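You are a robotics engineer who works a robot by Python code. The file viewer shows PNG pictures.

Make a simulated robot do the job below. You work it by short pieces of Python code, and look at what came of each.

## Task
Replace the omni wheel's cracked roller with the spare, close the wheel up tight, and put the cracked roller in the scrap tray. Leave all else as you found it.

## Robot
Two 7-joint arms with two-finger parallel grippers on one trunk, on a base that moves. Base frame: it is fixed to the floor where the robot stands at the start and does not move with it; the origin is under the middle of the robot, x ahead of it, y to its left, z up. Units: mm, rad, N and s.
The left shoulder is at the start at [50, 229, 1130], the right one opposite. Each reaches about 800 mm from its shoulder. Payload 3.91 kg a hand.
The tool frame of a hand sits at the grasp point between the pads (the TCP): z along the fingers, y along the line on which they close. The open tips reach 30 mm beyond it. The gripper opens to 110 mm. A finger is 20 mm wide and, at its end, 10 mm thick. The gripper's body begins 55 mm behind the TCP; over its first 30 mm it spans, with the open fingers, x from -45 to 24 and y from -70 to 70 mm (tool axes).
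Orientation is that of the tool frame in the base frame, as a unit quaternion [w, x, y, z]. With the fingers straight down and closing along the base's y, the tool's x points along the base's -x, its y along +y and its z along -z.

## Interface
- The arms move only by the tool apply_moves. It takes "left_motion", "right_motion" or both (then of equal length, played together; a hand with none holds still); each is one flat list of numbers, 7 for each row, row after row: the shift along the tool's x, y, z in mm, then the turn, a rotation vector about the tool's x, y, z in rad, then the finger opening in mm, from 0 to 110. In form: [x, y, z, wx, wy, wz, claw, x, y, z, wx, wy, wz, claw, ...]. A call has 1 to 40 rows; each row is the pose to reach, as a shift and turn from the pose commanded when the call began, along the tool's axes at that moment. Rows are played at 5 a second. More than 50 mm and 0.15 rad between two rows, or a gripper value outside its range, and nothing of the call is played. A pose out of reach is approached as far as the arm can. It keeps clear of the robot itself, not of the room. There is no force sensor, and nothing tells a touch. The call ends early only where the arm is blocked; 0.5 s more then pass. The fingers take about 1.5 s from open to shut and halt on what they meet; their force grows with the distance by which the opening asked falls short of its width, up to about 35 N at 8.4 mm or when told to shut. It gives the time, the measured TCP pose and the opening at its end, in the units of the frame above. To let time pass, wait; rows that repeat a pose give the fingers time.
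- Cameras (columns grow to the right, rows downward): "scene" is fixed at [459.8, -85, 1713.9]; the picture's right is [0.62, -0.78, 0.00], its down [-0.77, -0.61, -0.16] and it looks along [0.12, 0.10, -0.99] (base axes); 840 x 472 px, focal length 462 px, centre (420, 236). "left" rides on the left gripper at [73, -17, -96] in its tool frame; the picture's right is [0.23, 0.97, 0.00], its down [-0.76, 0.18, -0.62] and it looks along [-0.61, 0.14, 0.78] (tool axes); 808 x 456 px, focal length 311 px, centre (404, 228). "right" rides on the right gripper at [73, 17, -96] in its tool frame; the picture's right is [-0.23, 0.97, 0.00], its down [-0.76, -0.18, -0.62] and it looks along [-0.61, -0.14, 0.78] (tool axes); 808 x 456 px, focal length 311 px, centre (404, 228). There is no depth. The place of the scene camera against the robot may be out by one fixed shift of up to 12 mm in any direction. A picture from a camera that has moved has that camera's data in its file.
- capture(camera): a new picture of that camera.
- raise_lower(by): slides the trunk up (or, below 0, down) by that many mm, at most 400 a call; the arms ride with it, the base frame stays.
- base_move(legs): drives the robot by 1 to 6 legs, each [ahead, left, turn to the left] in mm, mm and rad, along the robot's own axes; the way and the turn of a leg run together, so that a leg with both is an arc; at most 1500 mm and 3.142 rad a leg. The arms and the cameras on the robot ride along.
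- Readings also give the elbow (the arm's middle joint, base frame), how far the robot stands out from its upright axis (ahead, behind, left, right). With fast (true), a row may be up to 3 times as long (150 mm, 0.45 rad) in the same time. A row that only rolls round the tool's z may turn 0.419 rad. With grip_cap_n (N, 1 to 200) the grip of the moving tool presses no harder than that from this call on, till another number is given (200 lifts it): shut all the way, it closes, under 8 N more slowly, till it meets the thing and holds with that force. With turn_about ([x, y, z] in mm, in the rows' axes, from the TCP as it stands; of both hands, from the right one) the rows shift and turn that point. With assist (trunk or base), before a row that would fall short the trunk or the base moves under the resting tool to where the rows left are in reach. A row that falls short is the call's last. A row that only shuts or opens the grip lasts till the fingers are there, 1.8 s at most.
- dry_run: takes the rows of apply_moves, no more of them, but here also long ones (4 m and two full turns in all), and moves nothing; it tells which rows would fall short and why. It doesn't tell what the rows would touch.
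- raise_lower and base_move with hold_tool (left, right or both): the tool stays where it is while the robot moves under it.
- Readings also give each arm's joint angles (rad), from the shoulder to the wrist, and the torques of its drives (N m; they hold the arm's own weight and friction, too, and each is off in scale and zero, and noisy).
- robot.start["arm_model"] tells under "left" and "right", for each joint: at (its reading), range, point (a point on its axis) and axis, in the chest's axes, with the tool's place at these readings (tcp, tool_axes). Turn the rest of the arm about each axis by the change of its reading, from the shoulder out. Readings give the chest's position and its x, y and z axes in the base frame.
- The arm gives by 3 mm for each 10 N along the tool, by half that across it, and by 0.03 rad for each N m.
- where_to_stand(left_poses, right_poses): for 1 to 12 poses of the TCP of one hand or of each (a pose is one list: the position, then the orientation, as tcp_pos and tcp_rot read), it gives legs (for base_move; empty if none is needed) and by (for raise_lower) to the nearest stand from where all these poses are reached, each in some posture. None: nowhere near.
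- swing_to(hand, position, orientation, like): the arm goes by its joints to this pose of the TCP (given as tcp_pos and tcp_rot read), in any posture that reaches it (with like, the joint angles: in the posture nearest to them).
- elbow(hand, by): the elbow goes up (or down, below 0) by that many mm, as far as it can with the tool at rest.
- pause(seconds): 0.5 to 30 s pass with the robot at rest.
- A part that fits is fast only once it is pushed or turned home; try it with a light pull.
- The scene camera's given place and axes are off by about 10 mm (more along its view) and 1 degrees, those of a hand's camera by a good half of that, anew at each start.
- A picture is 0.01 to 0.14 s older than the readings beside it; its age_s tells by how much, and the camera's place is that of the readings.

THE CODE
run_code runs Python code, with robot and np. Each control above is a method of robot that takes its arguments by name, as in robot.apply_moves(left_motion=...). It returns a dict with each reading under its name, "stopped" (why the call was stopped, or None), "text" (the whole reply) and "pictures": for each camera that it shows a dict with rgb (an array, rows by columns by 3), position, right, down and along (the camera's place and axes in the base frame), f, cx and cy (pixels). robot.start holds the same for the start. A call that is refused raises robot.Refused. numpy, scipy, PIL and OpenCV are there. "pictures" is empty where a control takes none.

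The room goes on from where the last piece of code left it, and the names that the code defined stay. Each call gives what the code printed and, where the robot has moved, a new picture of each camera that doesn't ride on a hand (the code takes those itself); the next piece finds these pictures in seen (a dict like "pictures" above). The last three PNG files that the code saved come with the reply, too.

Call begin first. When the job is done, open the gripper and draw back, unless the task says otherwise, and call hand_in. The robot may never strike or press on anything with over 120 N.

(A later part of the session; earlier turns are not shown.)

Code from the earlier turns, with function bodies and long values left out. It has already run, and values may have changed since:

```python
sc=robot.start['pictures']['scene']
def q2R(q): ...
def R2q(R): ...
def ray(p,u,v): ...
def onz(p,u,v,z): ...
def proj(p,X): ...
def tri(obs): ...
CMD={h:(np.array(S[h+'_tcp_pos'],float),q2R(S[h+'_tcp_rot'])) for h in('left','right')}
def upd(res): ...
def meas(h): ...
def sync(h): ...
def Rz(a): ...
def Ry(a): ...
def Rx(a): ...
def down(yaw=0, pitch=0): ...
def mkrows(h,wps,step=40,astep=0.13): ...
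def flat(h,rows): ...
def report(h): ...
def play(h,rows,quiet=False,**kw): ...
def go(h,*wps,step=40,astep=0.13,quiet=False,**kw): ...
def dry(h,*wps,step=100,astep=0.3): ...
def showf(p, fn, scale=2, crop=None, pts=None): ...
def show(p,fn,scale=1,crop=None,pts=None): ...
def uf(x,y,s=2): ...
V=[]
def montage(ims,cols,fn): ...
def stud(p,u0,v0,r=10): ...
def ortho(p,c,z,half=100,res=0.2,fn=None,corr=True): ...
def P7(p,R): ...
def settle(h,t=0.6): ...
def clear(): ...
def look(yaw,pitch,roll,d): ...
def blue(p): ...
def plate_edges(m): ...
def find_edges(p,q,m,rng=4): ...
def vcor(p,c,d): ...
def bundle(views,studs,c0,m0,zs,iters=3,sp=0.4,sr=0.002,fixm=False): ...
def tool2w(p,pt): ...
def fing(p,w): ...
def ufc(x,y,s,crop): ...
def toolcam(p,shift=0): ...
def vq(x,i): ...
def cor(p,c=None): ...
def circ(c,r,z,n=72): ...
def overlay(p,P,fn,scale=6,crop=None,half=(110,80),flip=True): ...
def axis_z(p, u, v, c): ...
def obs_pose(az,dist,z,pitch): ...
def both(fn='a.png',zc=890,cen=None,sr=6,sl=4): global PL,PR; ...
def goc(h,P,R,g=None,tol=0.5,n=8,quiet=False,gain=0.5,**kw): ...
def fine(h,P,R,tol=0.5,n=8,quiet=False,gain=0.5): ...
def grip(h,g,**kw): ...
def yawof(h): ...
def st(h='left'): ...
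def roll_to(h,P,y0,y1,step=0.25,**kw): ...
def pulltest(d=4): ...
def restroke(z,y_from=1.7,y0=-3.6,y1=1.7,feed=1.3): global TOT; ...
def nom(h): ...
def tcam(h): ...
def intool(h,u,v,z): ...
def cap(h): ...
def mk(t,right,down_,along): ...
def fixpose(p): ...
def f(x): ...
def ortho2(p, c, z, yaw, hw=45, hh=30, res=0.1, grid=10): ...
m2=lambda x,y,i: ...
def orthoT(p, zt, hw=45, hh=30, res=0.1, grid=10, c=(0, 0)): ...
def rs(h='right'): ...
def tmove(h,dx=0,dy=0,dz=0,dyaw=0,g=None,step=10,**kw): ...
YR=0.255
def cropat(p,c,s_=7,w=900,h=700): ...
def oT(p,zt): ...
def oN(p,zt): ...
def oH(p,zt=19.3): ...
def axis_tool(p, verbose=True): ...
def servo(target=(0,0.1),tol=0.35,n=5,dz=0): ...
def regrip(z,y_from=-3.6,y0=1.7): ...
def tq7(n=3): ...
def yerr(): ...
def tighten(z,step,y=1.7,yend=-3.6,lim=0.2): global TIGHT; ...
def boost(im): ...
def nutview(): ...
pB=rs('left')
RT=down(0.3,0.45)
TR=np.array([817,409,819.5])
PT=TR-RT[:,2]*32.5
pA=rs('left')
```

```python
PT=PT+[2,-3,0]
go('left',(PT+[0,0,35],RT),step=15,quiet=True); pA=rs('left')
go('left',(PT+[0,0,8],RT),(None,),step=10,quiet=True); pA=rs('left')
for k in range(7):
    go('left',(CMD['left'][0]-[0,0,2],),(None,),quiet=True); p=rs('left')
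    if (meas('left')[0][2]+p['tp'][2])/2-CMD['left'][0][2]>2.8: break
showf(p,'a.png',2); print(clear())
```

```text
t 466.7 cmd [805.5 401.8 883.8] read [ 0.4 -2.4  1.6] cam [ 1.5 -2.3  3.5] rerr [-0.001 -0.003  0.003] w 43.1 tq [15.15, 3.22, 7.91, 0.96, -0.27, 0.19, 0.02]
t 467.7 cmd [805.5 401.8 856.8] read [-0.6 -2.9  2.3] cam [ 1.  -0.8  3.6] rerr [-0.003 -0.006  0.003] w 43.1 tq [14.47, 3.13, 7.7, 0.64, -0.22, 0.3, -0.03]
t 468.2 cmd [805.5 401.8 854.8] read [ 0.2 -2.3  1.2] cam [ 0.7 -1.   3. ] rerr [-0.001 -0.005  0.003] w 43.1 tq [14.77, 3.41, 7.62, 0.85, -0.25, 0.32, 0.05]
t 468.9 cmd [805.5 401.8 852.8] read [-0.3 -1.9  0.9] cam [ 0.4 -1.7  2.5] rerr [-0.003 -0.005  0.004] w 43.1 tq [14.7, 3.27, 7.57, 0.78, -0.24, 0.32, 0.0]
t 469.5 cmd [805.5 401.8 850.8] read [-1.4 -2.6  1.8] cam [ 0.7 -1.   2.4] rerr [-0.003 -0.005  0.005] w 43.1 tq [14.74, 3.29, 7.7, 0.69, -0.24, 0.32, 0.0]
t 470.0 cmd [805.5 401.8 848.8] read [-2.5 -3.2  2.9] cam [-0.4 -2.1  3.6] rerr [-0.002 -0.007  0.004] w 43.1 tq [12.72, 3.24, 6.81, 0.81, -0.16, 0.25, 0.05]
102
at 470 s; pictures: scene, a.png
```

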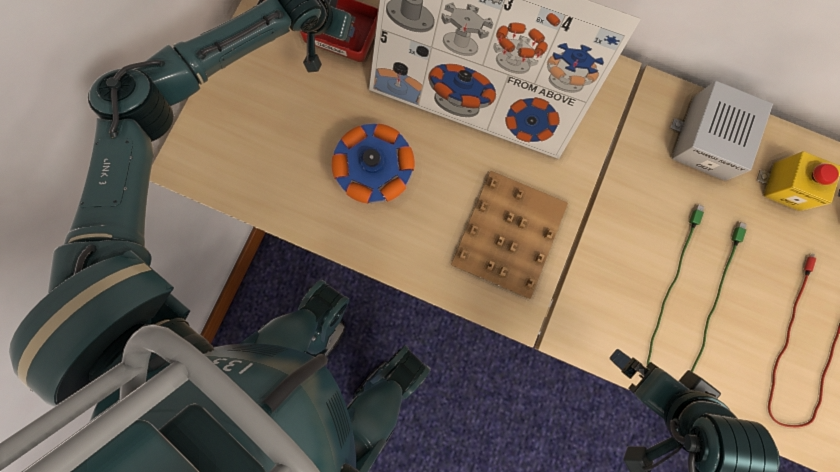

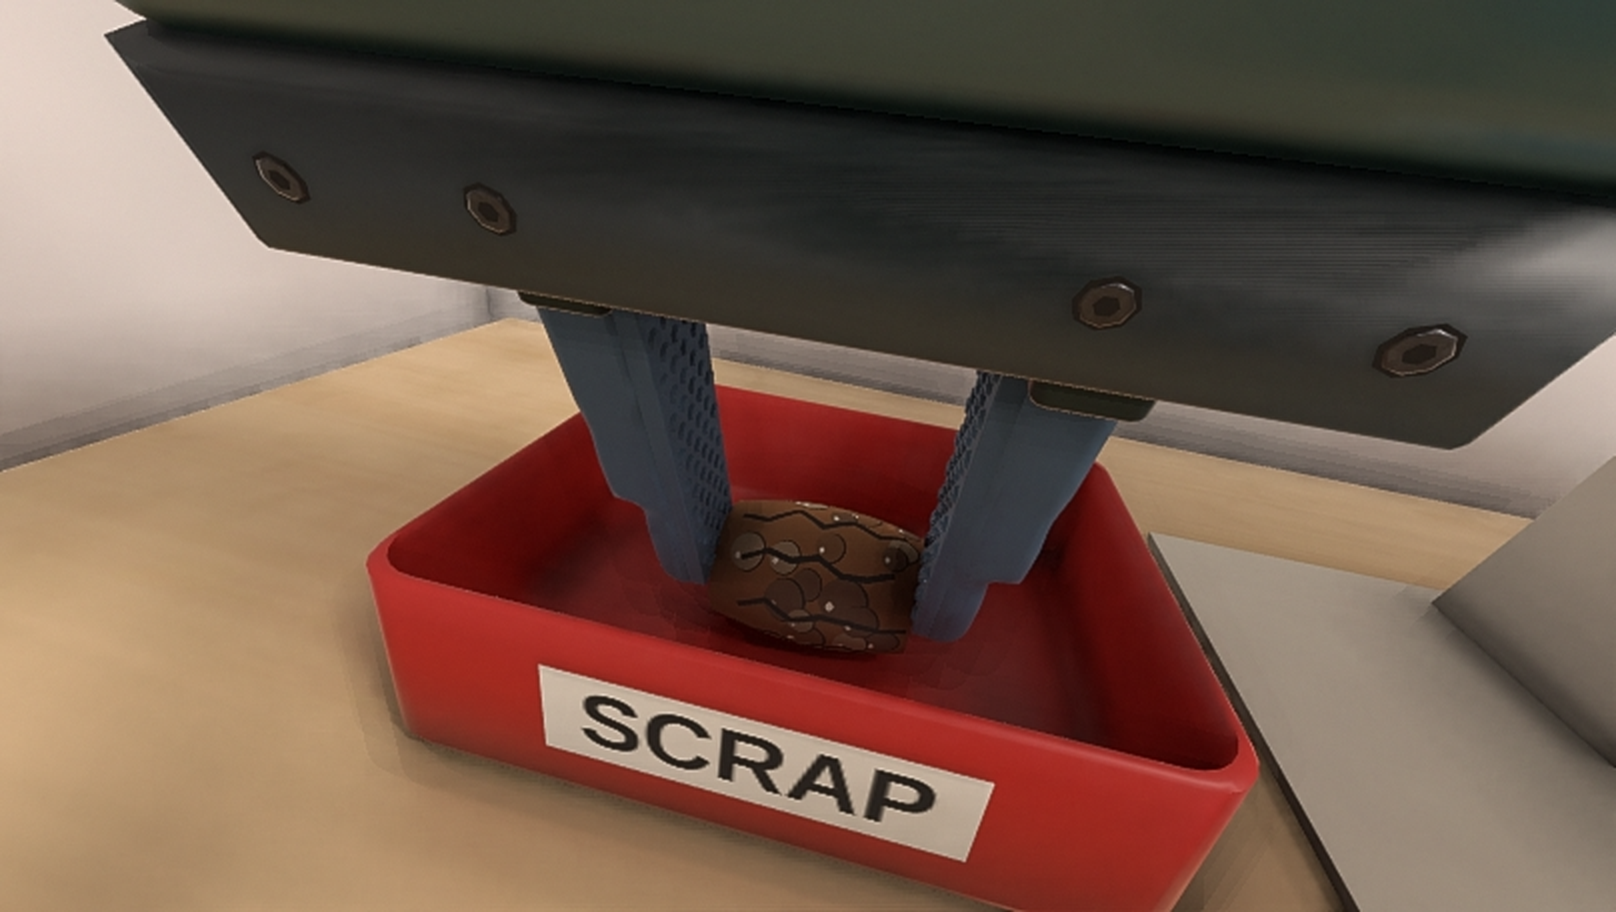

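```python
go('left',(CMD['left'][0]+[0,0,1.3],),quiet=True)
go('left',(None,None,48),(None,None,55),(None,None,62),(None,None,62),quiet=True); settle('left',0.5)
go('left',(PT+[-3,-1,40],),(PT+[-10,-3,95],),step=15,quiet=True)
go('left',([760,375,985],down(0.3,0.25),62),step=25,quiet=True); settle('left',1.5); print(clear())
pT=cap('left'); showf(pT,'a.png',2)
```

```text
81
at 477 s; pictures: scene, a.png
```

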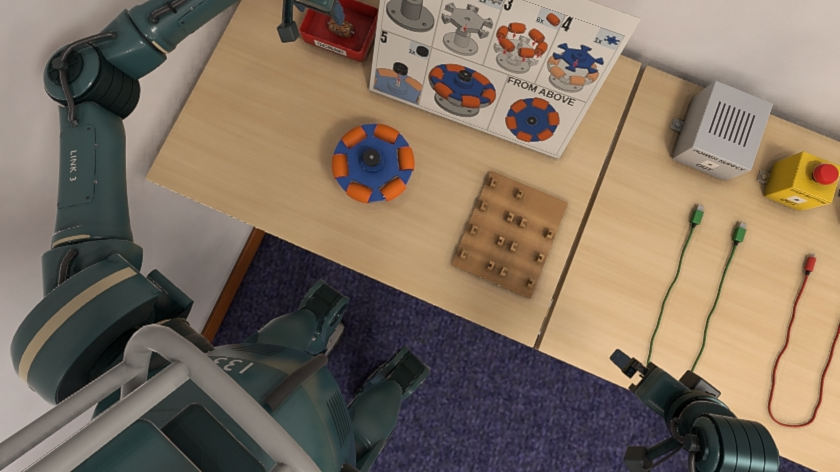

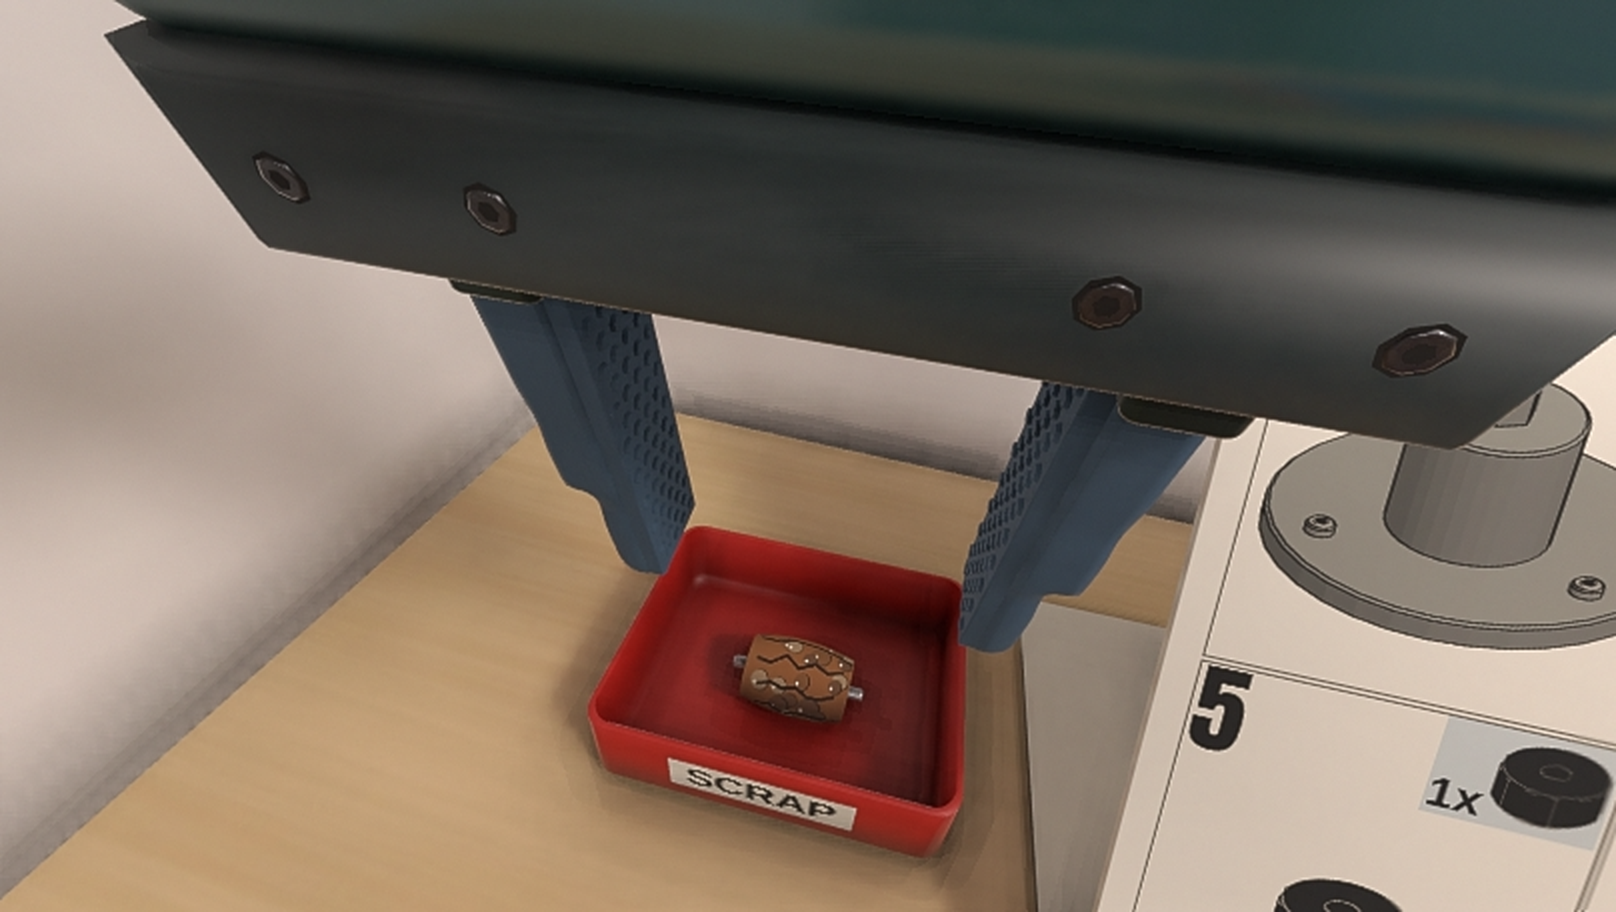

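```python
go('left',([690,260,1010],down(0.2,0.1),110),([628,153,990],down(0,0)),step=30,quiet=True); settle('left'); print(clear())
pW=cap('left'); axis_tool(pW)
go('left',([590,110,1020],down(0,0.05)),([520,40,1040],down(0,0.05)),step=30); print(clear()); settle('left',2)
sN=robot.capture(camera='scene')['pictures']['scene']
montage([sc['rgb'],sN['rgb']],2,'a.png')
montage([ortho(p,(628.1,152.8),867.4,90,0.2) for p in(V[0],pW)],2,'b.png')
```

```text
125
stud top in tool [-0.29  0.02 94.62] n 78 rms 0.69 th -1.834
left t 482.2 pos [ 519.3   39.4 1039.9] err [-0.7 -0.6 -0.1] rerr [ 0.    -0.002  0.   ] w 110.1 q [1.517, 0.482, -1.269, 2.093, 1.616, -1.836, 1.609]
208
at 484 s; pictures: scene, a.png, b.png
```

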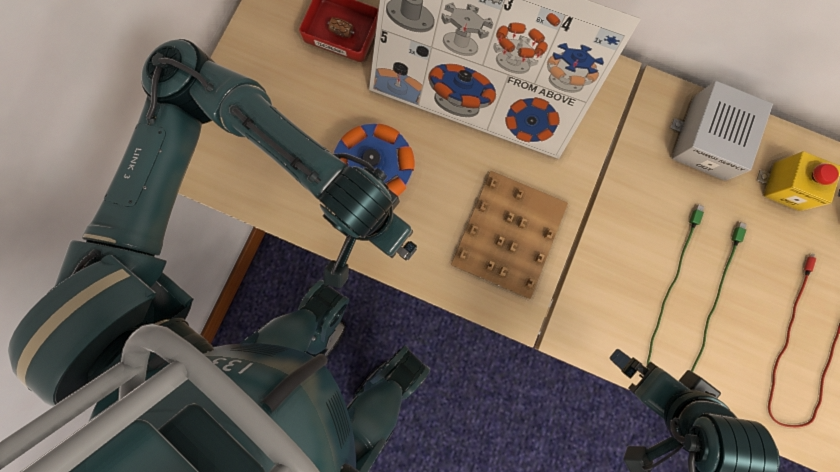

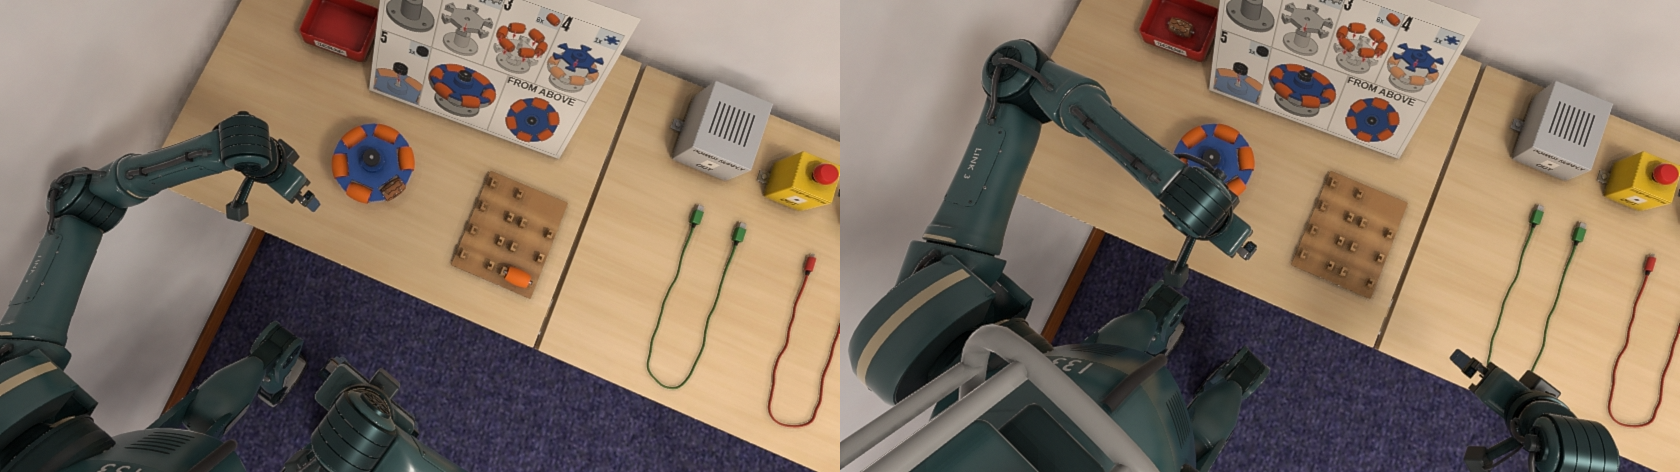

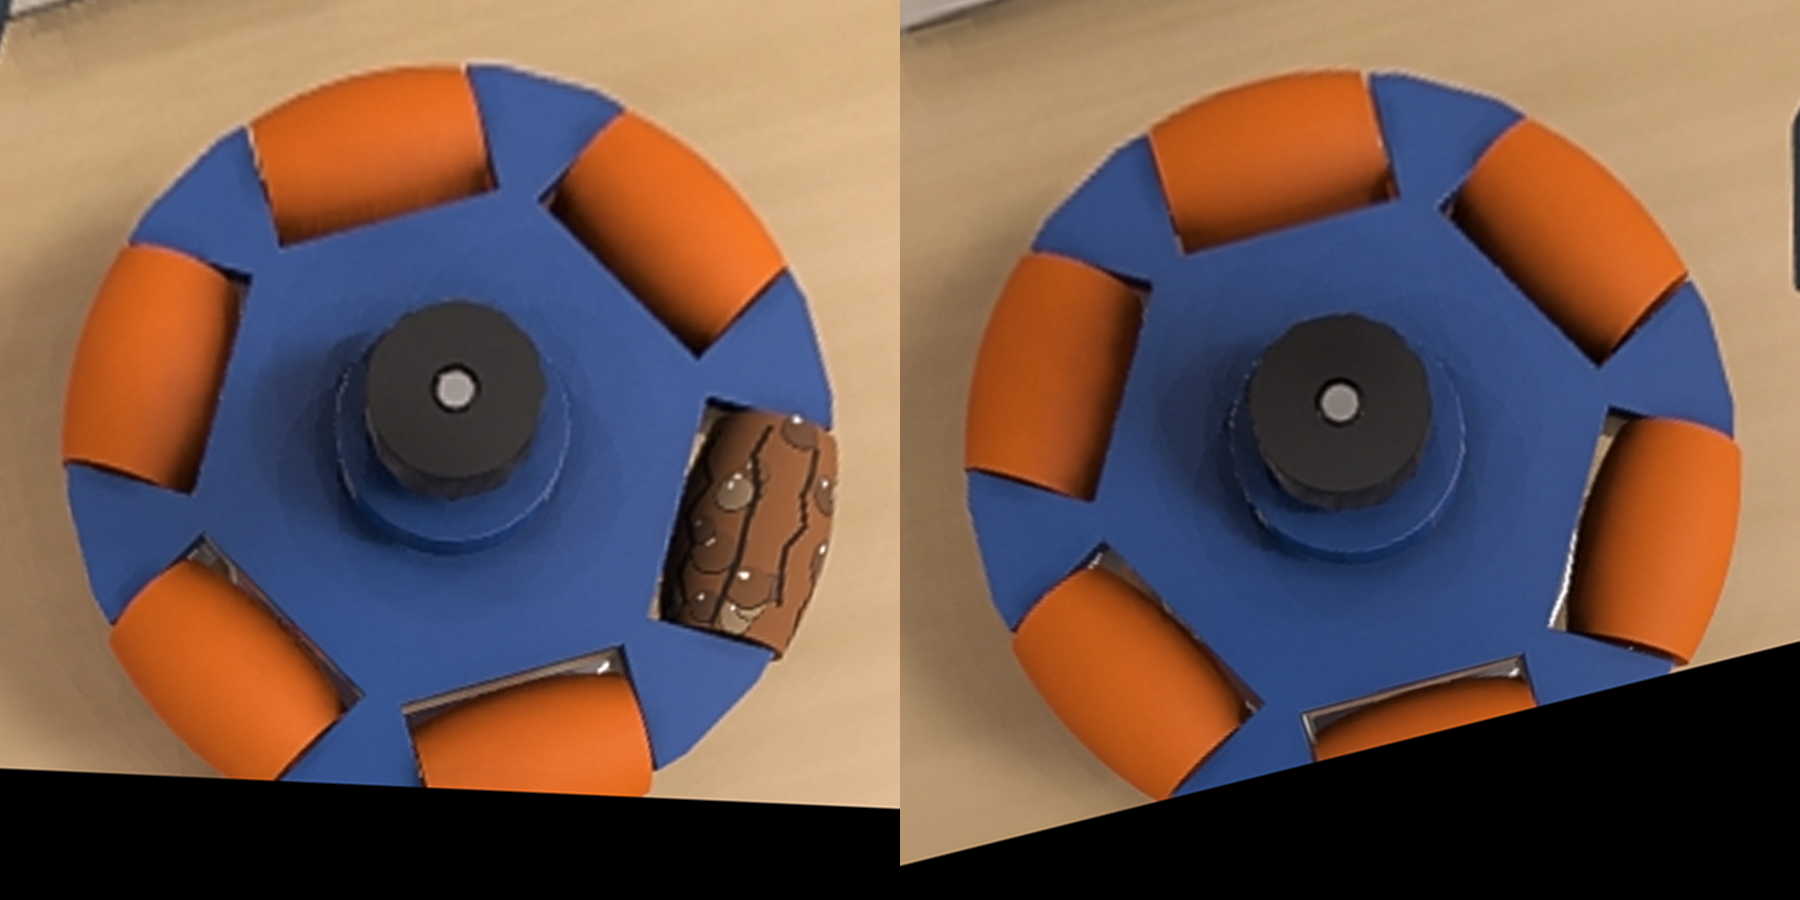

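Request:
hand_in()

```text
Handed in.
```

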